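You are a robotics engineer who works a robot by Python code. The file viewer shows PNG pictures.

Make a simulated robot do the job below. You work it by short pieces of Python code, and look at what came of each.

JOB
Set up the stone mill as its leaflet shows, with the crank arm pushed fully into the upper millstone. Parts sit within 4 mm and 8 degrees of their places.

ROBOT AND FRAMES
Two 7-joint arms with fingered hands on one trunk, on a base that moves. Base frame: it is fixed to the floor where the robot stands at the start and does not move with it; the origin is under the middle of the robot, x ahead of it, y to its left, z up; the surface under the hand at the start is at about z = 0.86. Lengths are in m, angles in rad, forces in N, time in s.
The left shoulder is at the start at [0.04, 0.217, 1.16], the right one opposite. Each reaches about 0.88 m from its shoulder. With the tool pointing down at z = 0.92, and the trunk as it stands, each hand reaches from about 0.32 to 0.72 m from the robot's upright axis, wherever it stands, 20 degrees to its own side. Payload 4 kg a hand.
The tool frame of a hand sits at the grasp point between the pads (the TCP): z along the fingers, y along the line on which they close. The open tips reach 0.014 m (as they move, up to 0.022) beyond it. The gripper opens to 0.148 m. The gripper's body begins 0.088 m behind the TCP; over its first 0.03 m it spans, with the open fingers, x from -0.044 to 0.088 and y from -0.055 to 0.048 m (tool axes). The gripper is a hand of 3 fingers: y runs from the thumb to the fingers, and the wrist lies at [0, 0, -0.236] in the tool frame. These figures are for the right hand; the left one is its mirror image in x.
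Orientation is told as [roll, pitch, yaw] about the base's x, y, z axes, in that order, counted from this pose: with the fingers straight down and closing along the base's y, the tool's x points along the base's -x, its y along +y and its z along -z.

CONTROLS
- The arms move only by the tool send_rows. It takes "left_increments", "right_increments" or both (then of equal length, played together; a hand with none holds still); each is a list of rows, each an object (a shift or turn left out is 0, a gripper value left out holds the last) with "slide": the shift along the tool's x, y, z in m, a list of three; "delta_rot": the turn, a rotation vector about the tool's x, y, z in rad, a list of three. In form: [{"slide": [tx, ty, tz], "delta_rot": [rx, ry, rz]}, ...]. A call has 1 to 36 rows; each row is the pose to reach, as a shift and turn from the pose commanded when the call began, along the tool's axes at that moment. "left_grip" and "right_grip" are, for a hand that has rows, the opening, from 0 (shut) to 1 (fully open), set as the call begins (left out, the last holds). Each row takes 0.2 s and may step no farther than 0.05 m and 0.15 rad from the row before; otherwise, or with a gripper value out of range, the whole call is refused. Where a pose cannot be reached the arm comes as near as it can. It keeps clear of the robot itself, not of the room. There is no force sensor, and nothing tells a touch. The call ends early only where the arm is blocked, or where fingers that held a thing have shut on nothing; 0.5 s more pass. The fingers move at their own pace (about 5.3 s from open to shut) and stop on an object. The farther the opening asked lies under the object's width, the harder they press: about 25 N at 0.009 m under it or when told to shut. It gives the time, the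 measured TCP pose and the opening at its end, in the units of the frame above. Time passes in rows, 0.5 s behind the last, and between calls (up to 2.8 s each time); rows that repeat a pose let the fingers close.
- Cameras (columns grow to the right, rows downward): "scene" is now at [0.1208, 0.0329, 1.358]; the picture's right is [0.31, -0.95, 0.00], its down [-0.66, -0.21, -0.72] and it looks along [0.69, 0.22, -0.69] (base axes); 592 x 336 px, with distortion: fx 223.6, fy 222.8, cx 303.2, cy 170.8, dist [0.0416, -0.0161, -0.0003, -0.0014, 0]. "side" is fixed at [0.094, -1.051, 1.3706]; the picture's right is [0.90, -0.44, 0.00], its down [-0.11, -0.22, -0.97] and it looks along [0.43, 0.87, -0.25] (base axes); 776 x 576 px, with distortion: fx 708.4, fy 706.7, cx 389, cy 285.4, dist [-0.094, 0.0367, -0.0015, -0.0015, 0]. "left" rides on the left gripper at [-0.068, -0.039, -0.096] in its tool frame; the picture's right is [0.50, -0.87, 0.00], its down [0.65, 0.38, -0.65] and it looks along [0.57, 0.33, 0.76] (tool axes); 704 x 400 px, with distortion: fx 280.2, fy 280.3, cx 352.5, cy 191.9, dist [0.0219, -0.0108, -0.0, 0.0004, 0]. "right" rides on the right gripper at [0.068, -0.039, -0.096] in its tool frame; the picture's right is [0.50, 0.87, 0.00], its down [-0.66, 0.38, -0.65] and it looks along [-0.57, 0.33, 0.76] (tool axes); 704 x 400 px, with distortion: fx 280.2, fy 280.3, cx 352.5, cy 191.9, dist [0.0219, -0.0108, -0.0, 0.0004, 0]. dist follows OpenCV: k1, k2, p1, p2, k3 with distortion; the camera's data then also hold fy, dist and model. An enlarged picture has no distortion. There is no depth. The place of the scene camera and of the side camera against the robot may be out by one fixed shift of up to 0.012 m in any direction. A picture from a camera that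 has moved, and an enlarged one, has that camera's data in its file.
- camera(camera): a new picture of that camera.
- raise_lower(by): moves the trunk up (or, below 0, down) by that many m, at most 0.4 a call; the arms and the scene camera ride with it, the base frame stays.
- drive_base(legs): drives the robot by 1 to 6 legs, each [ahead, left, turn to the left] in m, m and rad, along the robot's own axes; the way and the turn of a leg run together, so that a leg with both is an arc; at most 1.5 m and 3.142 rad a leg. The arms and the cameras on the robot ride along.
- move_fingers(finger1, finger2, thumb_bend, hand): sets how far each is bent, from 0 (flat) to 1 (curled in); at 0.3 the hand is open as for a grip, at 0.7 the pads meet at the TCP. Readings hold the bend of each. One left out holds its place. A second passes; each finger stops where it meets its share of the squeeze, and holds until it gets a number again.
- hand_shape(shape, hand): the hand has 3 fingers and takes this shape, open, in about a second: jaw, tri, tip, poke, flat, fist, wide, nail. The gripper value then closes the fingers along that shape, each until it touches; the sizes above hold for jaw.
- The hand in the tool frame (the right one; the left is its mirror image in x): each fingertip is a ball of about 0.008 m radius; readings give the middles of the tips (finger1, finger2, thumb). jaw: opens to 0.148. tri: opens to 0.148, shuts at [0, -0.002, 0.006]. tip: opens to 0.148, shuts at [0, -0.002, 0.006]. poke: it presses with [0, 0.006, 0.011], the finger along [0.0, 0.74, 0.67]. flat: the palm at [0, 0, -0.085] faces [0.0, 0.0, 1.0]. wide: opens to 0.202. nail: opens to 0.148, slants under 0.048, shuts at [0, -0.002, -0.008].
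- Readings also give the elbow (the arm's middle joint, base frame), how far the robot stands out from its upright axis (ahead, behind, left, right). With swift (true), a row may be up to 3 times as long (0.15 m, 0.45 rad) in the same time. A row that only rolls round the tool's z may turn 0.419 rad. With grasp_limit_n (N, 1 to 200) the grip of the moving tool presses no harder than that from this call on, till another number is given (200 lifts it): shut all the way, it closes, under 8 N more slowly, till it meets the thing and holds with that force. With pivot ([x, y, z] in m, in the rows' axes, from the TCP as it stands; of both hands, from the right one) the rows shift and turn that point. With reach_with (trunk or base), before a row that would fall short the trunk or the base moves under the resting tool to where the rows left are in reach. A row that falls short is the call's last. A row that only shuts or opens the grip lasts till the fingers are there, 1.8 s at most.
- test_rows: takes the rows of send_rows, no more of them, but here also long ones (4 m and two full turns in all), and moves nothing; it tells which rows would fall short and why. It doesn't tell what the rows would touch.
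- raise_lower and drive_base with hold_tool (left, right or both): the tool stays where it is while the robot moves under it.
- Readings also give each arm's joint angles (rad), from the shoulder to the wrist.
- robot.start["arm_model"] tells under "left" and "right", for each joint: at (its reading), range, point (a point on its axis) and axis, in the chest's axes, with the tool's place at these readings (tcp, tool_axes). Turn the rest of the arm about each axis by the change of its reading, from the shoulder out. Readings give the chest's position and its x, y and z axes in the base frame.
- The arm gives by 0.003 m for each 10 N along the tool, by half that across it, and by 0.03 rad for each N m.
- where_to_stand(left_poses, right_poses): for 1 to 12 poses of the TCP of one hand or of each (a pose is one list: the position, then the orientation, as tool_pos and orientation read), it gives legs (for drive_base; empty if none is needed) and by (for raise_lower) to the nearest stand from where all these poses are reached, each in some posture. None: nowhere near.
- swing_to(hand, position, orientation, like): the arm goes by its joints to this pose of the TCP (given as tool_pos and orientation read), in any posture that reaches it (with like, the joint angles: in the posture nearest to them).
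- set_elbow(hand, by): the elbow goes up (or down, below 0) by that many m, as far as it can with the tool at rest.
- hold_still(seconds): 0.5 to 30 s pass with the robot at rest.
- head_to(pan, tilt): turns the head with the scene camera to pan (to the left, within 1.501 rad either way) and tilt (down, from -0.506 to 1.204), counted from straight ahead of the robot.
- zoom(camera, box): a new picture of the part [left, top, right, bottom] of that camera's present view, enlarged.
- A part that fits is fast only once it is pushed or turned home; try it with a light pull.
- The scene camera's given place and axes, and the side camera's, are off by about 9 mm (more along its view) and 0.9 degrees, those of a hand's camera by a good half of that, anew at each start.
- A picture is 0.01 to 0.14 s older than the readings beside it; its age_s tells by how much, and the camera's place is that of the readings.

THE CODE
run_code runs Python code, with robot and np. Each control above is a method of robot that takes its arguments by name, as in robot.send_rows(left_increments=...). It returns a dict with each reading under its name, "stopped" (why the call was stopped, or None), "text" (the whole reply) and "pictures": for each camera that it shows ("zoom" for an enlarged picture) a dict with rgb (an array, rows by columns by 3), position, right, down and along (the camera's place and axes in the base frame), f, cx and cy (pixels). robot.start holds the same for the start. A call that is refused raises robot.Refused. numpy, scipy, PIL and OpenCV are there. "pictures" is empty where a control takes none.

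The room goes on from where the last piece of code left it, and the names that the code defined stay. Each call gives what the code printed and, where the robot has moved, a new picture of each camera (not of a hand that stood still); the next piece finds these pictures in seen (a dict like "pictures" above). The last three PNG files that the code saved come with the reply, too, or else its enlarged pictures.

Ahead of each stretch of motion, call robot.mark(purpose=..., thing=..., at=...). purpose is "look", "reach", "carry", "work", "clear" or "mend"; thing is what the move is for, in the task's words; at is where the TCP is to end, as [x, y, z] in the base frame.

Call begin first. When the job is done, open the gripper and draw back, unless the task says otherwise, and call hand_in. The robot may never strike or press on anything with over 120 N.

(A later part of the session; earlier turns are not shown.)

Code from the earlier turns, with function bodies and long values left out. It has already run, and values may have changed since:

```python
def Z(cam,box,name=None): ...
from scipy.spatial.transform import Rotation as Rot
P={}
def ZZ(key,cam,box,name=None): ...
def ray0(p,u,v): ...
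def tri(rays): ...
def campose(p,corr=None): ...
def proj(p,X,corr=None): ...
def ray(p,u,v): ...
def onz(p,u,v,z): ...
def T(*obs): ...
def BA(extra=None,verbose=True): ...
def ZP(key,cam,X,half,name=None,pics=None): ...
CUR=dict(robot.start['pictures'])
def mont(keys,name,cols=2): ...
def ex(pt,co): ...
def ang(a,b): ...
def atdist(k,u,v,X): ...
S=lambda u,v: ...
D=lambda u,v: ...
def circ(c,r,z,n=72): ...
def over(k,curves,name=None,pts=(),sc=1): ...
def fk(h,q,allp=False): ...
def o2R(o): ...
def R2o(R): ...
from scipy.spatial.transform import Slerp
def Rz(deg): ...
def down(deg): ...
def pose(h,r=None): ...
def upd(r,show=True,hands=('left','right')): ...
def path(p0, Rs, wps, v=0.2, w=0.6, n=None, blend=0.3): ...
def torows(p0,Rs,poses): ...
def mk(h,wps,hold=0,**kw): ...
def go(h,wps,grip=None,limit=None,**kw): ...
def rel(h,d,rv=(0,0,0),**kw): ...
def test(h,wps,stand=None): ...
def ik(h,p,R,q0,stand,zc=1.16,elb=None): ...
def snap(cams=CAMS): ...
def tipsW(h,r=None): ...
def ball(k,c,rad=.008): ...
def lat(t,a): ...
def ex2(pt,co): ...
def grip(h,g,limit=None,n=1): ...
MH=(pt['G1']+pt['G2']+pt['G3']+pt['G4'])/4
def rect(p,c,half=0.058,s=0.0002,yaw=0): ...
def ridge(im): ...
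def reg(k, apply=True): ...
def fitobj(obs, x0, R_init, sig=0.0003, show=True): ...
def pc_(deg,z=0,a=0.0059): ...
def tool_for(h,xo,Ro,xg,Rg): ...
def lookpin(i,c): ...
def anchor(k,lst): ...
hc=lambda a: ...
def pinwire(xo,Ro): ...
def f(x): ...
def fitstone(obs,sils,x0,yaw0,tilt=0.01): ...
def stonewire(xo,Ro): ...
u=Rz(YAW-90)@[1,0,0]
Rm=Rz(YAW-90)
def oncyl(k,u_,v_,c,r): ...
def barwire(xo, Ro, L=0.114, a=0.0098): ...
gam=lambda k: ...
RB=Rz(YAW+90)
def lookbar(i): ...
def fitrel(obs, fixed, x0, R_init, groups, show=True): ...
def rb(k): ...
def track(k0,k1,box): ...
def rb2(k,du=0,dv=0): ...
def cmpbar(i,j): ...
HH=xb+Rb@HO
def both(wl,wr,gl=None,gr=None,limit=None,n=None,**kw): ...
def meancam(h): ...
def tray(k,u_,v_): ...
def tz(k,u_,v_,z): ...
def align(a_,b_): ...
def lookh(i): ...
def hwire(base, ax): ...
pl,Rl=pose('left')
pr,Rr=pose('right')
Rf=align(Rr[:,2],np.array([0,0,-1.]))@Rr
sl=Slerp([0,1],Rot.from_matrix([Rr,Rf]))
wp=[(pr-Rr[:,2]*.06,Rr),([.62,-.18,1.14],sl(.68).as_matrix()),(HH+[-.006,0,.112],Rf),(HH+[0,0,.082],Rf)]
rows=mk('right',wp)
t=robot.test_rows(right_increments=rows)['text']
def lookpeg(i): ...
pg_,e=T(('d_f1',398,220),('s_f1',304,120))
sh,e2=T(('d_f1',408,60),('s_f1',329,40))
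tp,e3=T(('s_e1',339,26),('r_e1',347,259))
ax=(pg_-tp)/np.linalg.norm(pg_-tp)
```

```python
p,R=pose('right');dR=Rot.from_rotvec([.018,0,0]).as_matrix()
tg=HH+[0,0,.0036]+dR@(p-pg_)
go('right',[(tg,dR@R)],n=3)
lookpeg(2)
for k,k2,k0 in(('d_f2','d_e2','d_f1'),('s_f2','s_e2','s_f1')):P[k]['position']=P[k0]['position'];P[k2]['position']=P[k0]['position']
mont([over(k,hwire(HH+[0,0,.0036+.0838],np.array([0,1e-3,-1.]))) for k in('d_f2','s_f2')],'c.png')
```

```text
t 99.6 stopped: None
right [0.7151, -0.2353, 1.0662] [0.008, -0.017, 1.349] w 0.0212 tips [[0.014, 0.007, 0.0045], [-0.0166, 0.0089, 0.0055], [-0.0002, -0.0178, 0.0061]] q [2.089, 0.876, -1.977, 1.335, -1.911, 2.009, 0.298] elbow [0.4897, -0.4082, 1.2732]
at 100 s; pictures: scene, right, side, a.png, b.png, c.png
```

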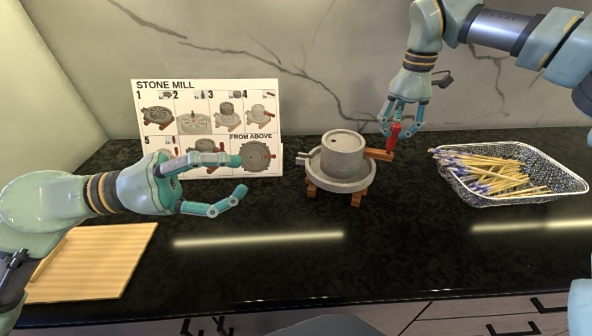

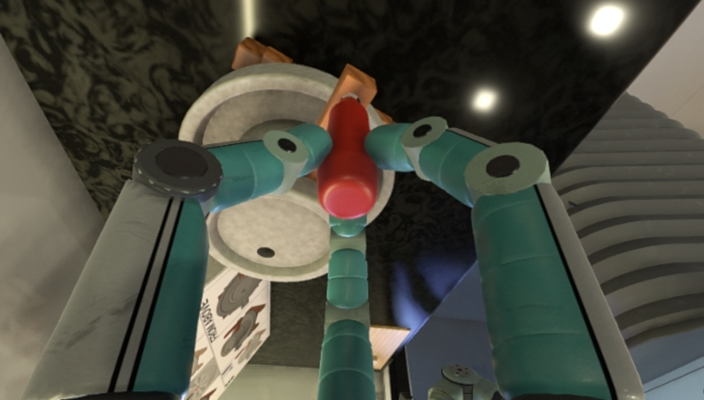

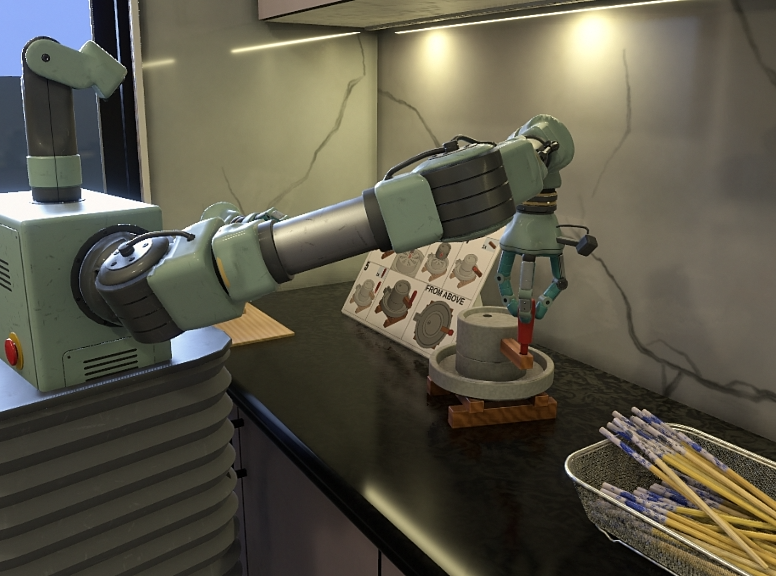

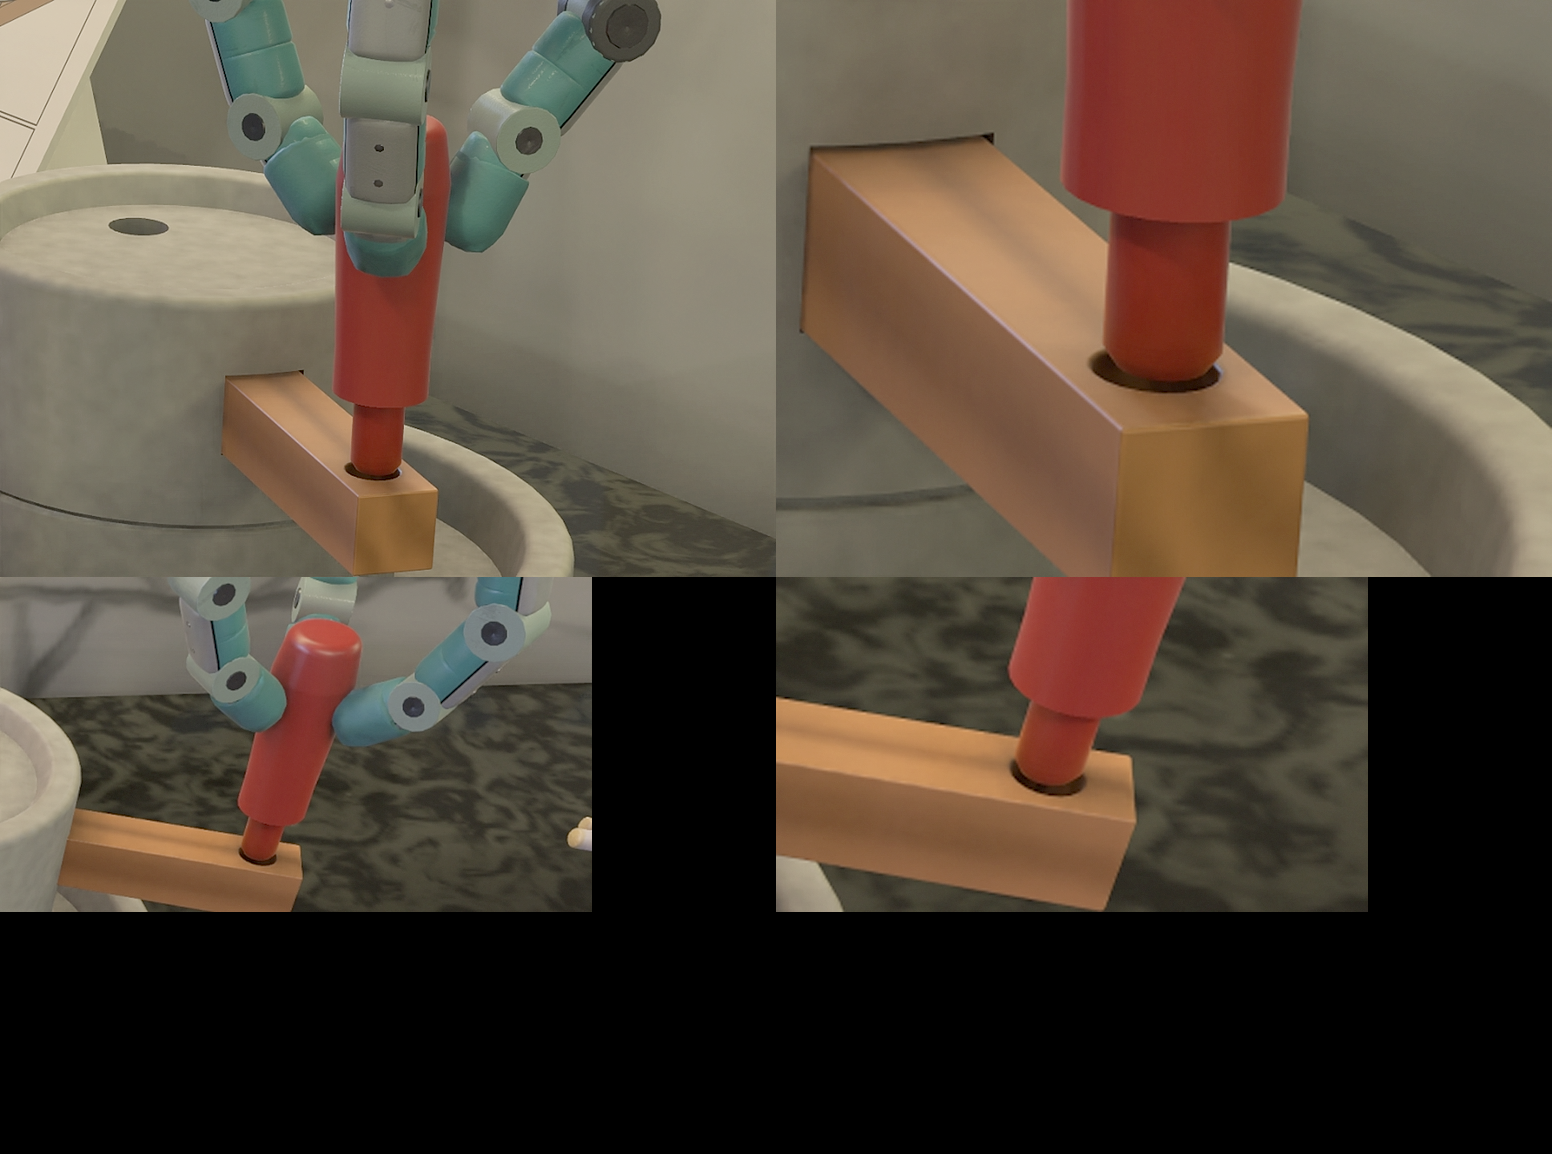

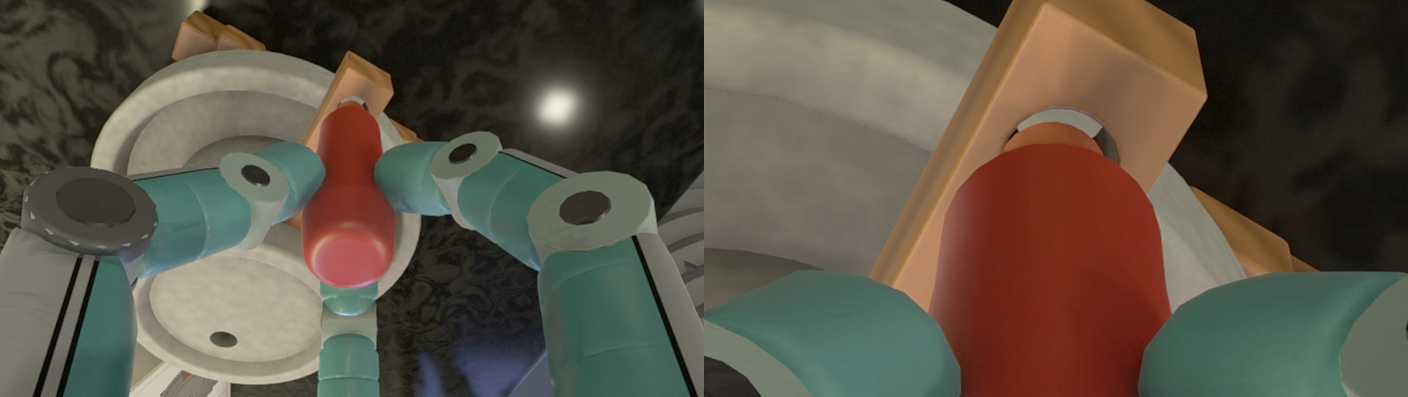

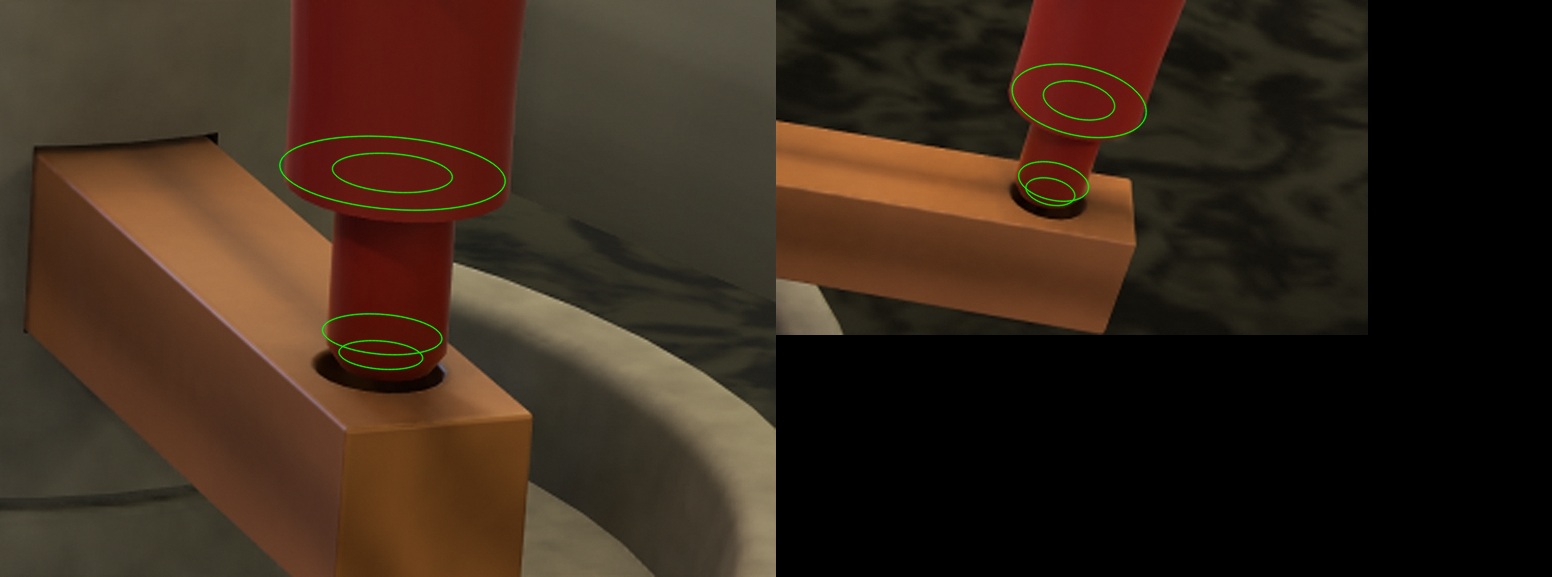

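```python
robot.mark(purpose='work',thing='handle',at=(HH+[0,0,.048]).tolist())
p,R=pose('right');e=np.array([-.0008,-.0002,0])
rows=torows(p,R,[(p+e+[0,0,-z],R) for z in(.0005,.002,.005,.009,.013,.017,.0195,.0207)])
upd(robot.send_rows(right_increments=rows),hands=('right',))
lookpeg(3)
print('bar end',track('d_f2','d_f3',(320,410,540,570)),'mouth',track('d_f2','d_f3',(10,120,230,175)),'in hand',track('r_e2','r_e3',(310,215,395,290)))
```

```text
t 101.6 stopped: None
right [0.7156, -0.2362, 1.0471] [0.008, -0.017, 1.349] w 0.0212 tips [[0.014, 0.007, 0.0045], [-0.0166, 0.0089, 0.0055], [-0.0002, -0.0178, 0.0061]] q [2.051, 0.895, -1.963, 1.363, -1.913, 1.967, 0.333] elbow [0.4901, -0.4083, 1.2622]
bar end [4.26 2.59 0.9 ] mouth [0.17 0.02 1.  ] in hand [ 0.17 -0.32  0.83]
at 102 s; pictures: scene, right, side, a.png, b.png
```

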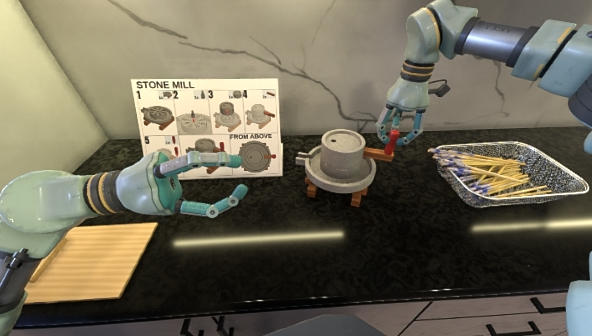

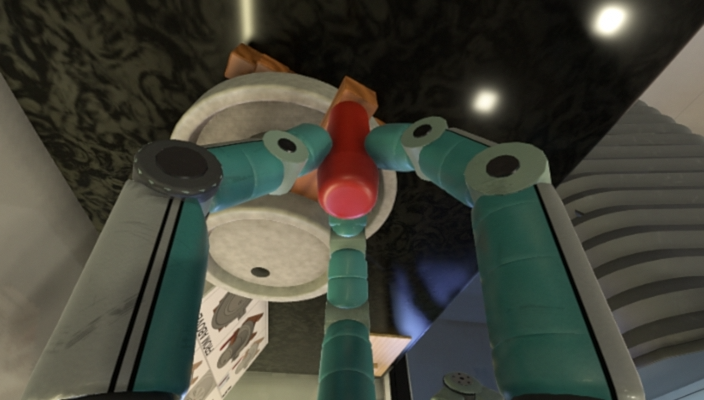

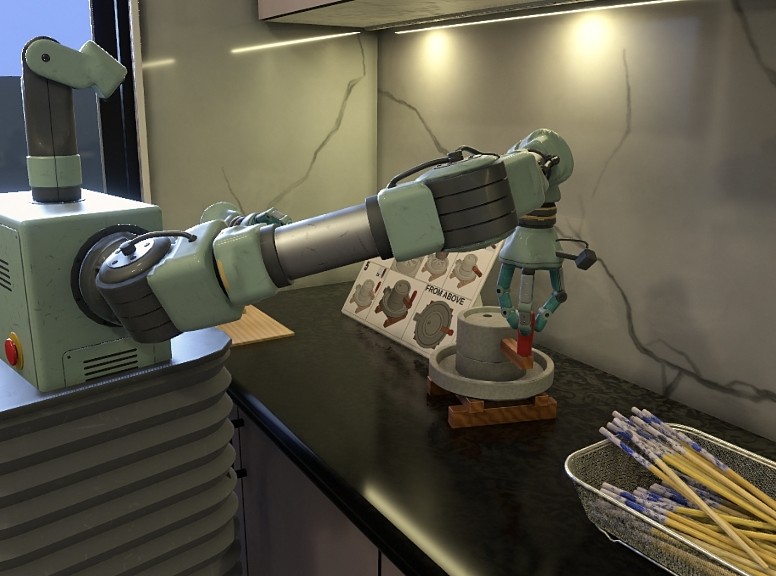

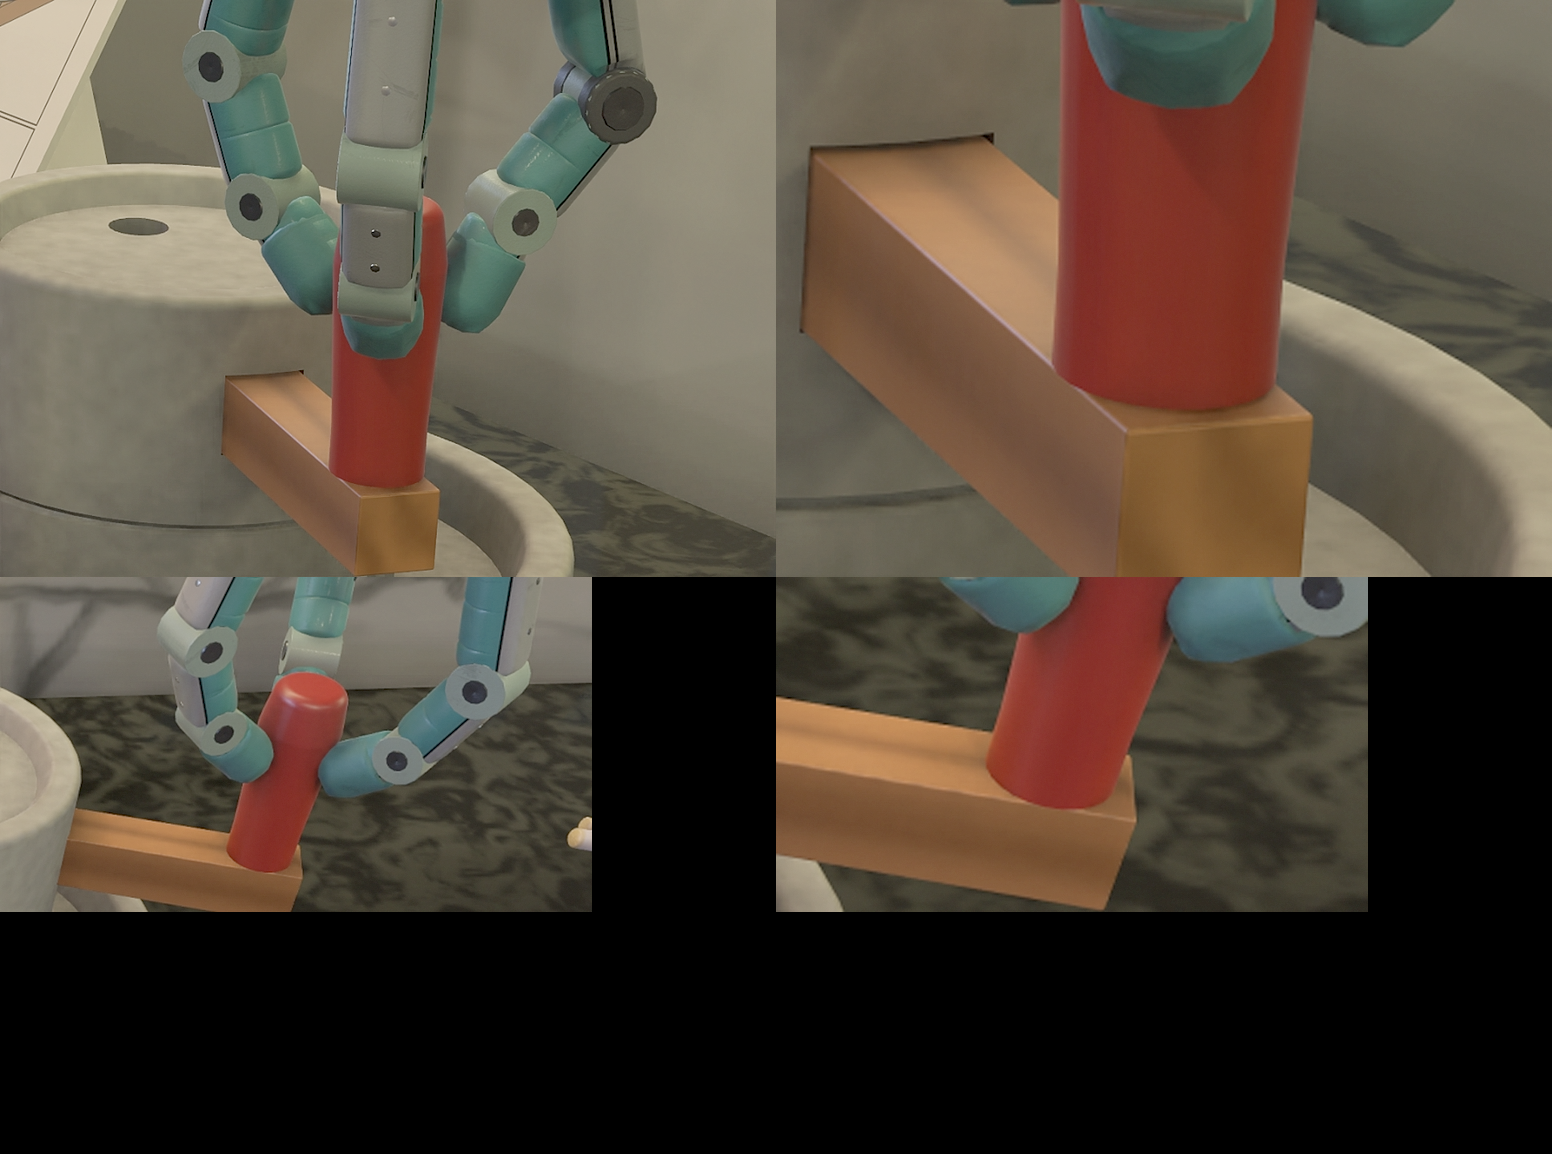

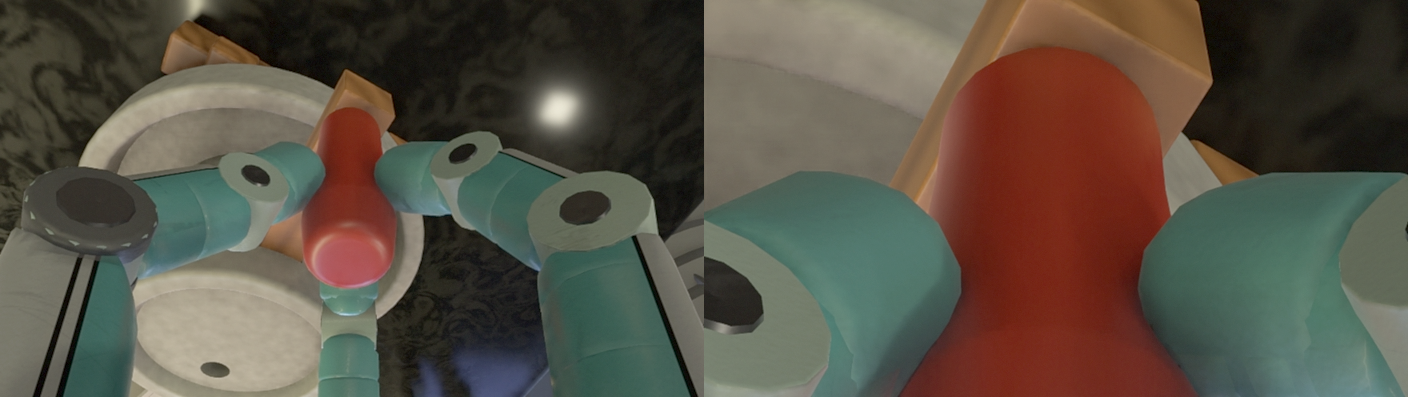

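```python
p,R=pose('right')
end=np.array([.63,-.30,1.15])
robot.mark(purpose='clear',thing='handle',at=end.tolist())
grip('right',0.33)
go('right',[(p+[0,0,.055],R),(end,R)],grip=0.6,v=0.15)
snap()
cc=MH+u*.035+[0,0,.02]
ZP('d_z','side',cc,62);ZP('s_z','scene',cc,38);ZP('d_f4','side',HH+[0,0,.008],17);ZP('s_e4','scene',HH+[0,0,.03],21)
ideal=stonewire(MH-[0,0,.001],Rm)[:3]+barwire(MH+u*.138+[0,0,.03],RB,L=.0785)[:6]+hwire(MH+u*.1235+[0,0,.0398+.0665],np.array([1e-4,0,-1.]))[:3]
mont([over(k,ideal) for k in('d_z','s_z','d_f4','s_e4')],'a.png');mont([gam(k) for k in('d_z','s_z','d_f4','s_e4')],'b.png')
ZZ('d_mill2','side',[415,320,565,435]);print('mill',track('d_mill','d_mill2',(160,400,400,550)))
P['side9']=CUR['side']
for n,b in {'basket':(580,410,770,560),'leaflet':(350,260,440,330),'board':(245,318,298,345)}.items():print(n,track('side0','side9',b))
print('bar end',track('d_f2','d_f4',(320,430,540,570)))
```

```text
t 102.7 stopped: None
right [0.7138, -0.2371, 1.048] [0.008, -0.017, 1.349] w 0.0477 tips [[0.0266, 0.0164, 0.0051], [-0.0283, 0.016, 0.0048], [0.0007, -0.0322, 0.006]] q [2.051, 0.897, -1.963, 1.367, -1.913, 1.967, 0.333] elbow [0.4862, -0.4124, 1.2647]
t 106.0 stopped: None
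right [0.6293, -0.2984, 1.1466] [0.008, -0.017, 1.349] w 0.0886 tips [[0.045, 0.0258, 0.0056], [-0.0448, 0.0259, 0.0063], [0.0, -0.052, 0.0064]] q [2.445, 1.058, -2.089, 1.576, -1.991, 2.295, 0.188] elbow [0.4226, -0.4756, 1.3001]
mill [-0.02 -0.04  0.97]
basket [ 0.01 -0.01  0.99]
leaflet [-0.01  0.    0.99]
board [-0.   -0.02  1.  ]
bar end [4.15 1.44 0.97]
at 106 s; pictures: scene, right, side, a.png, b.png
```

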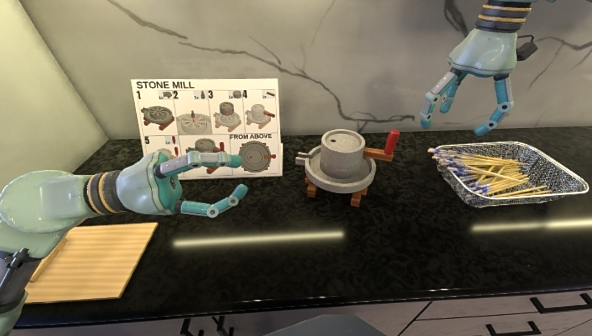

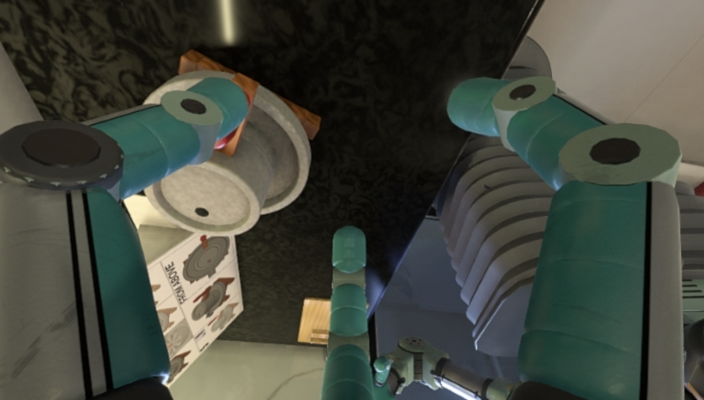

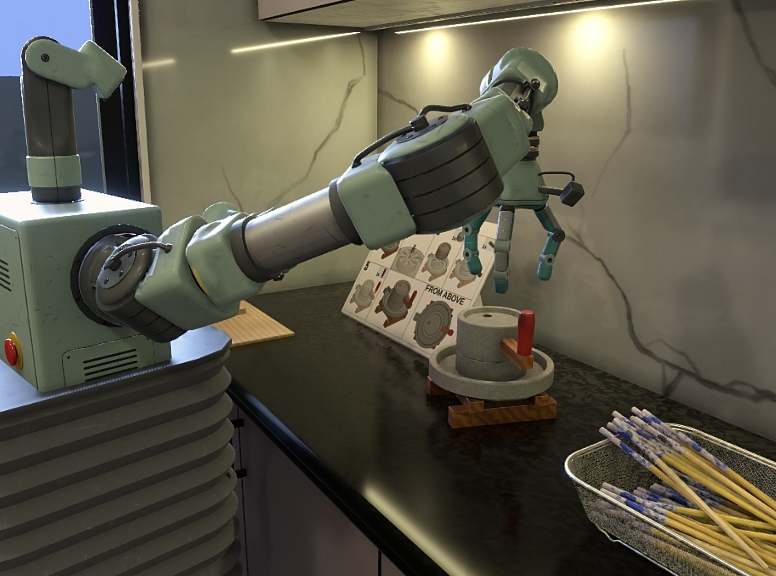

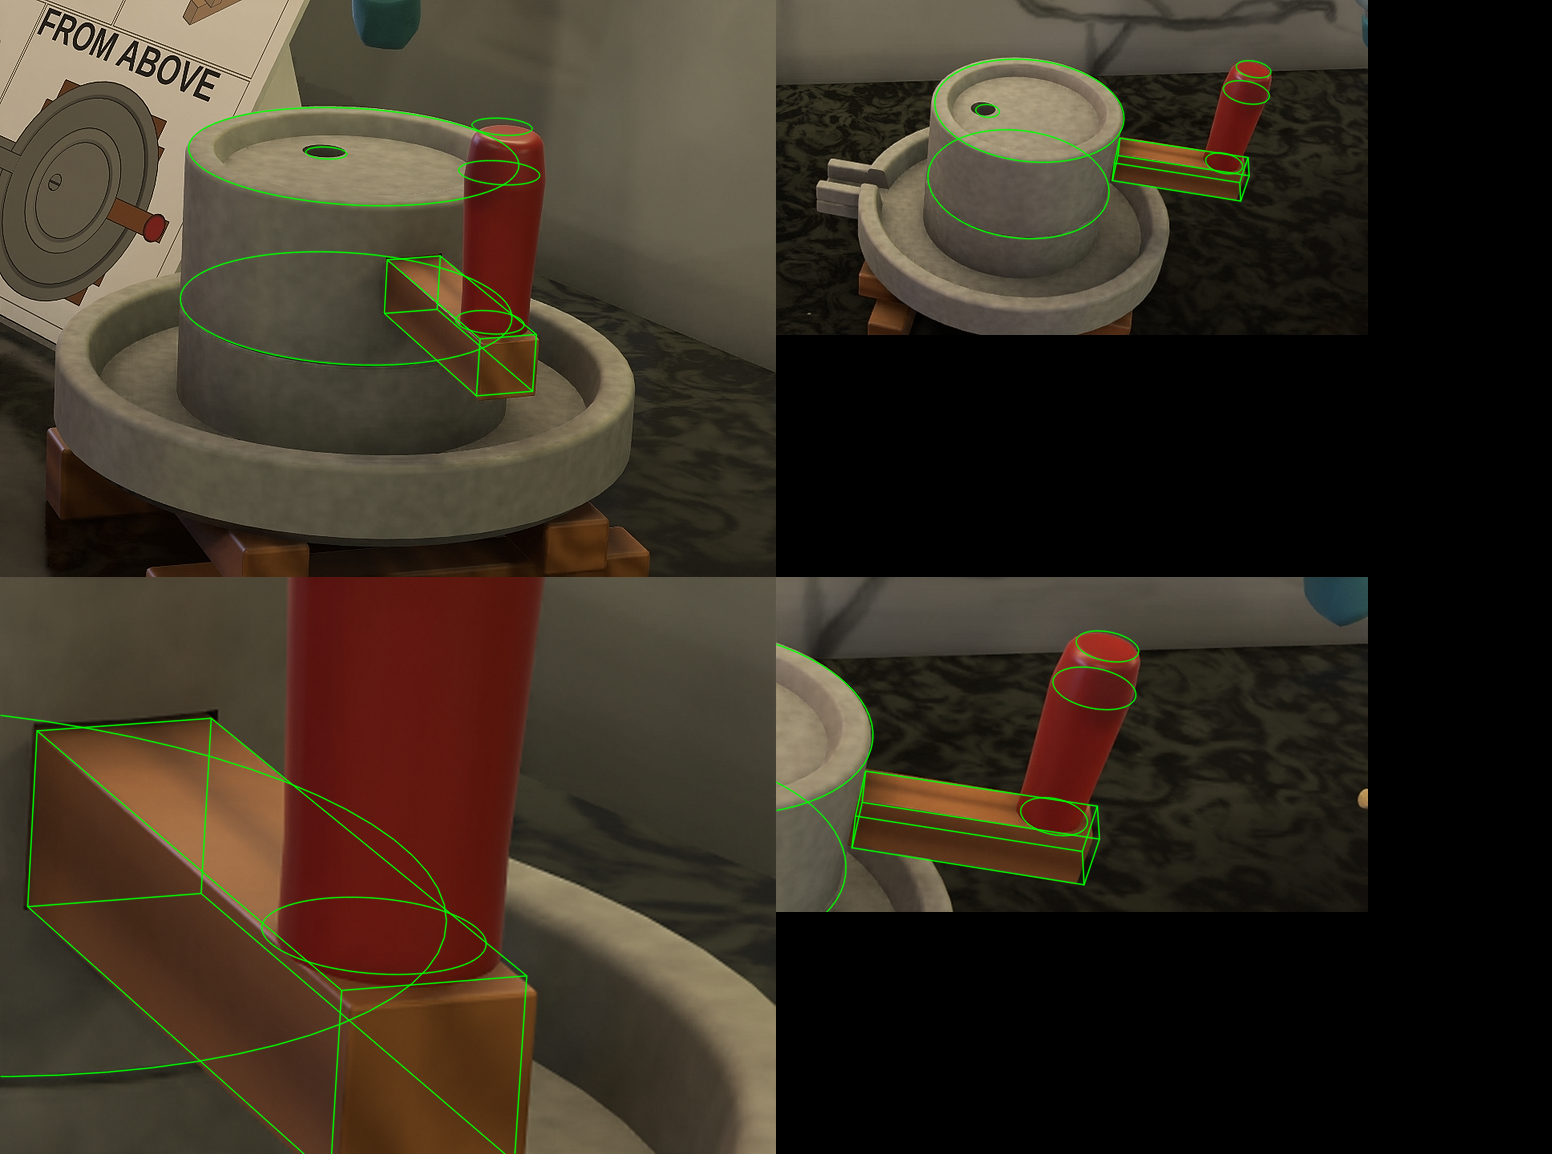

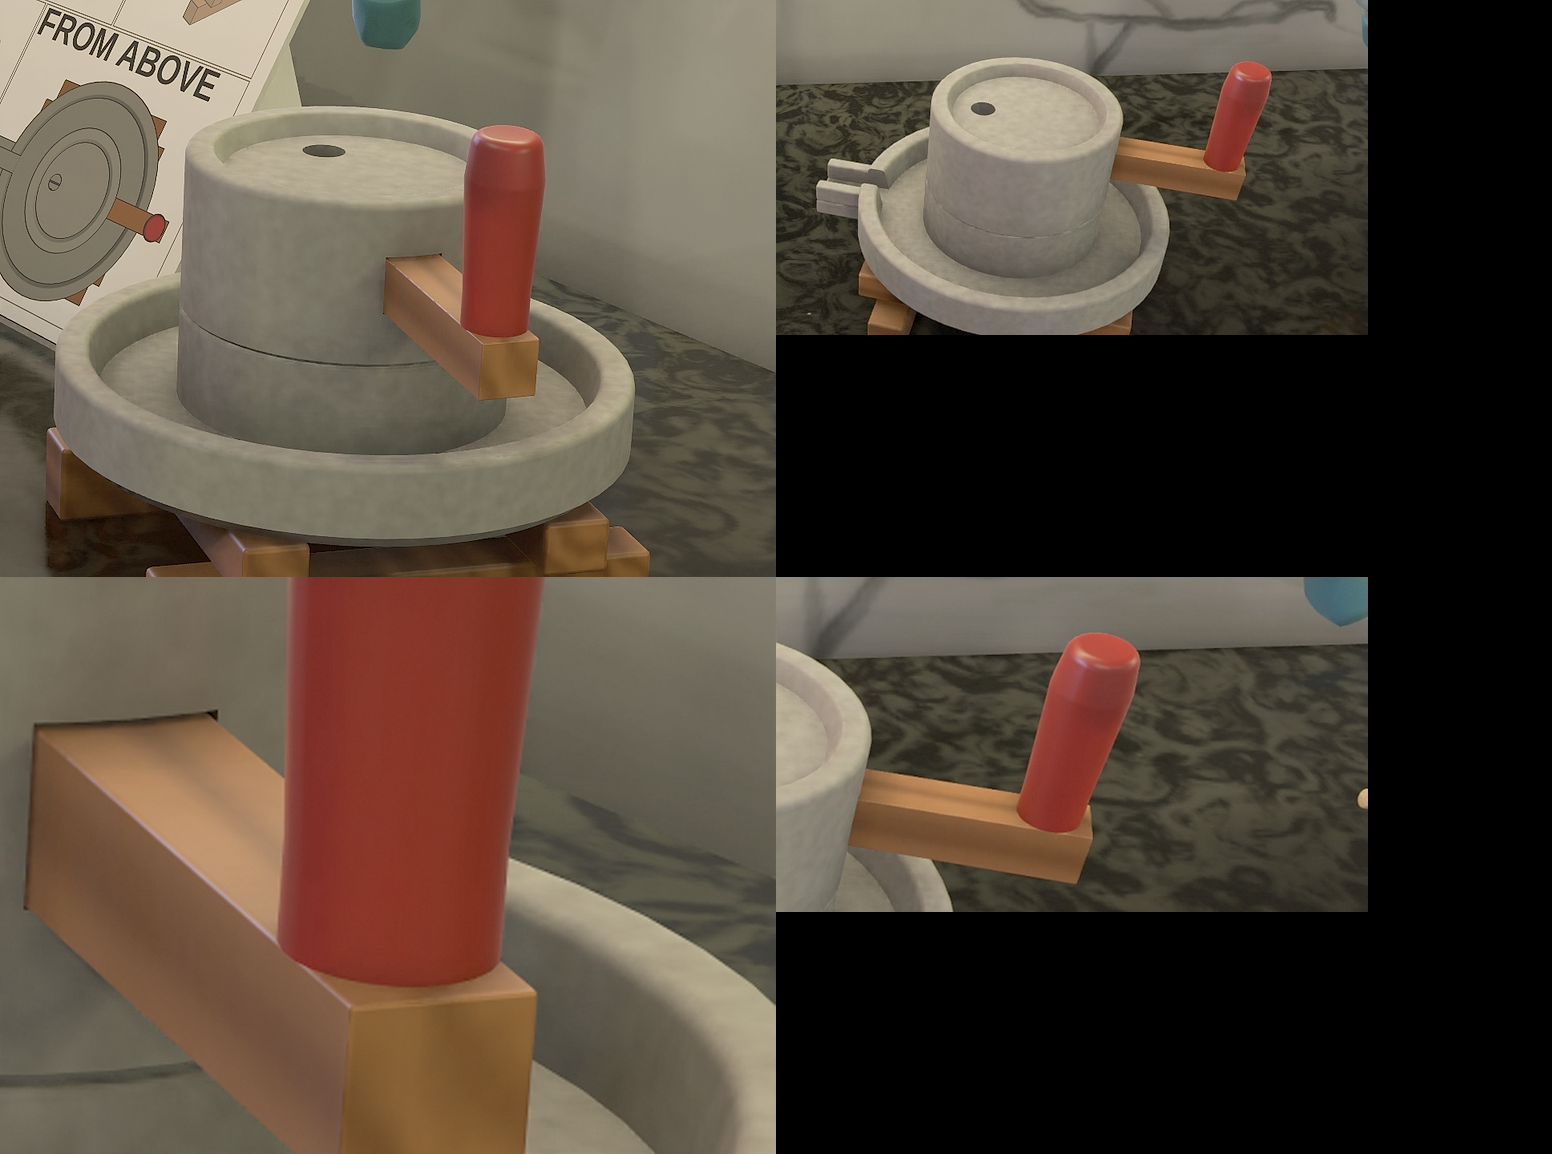

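Request:
hand_in()

```text
Handed in.
```

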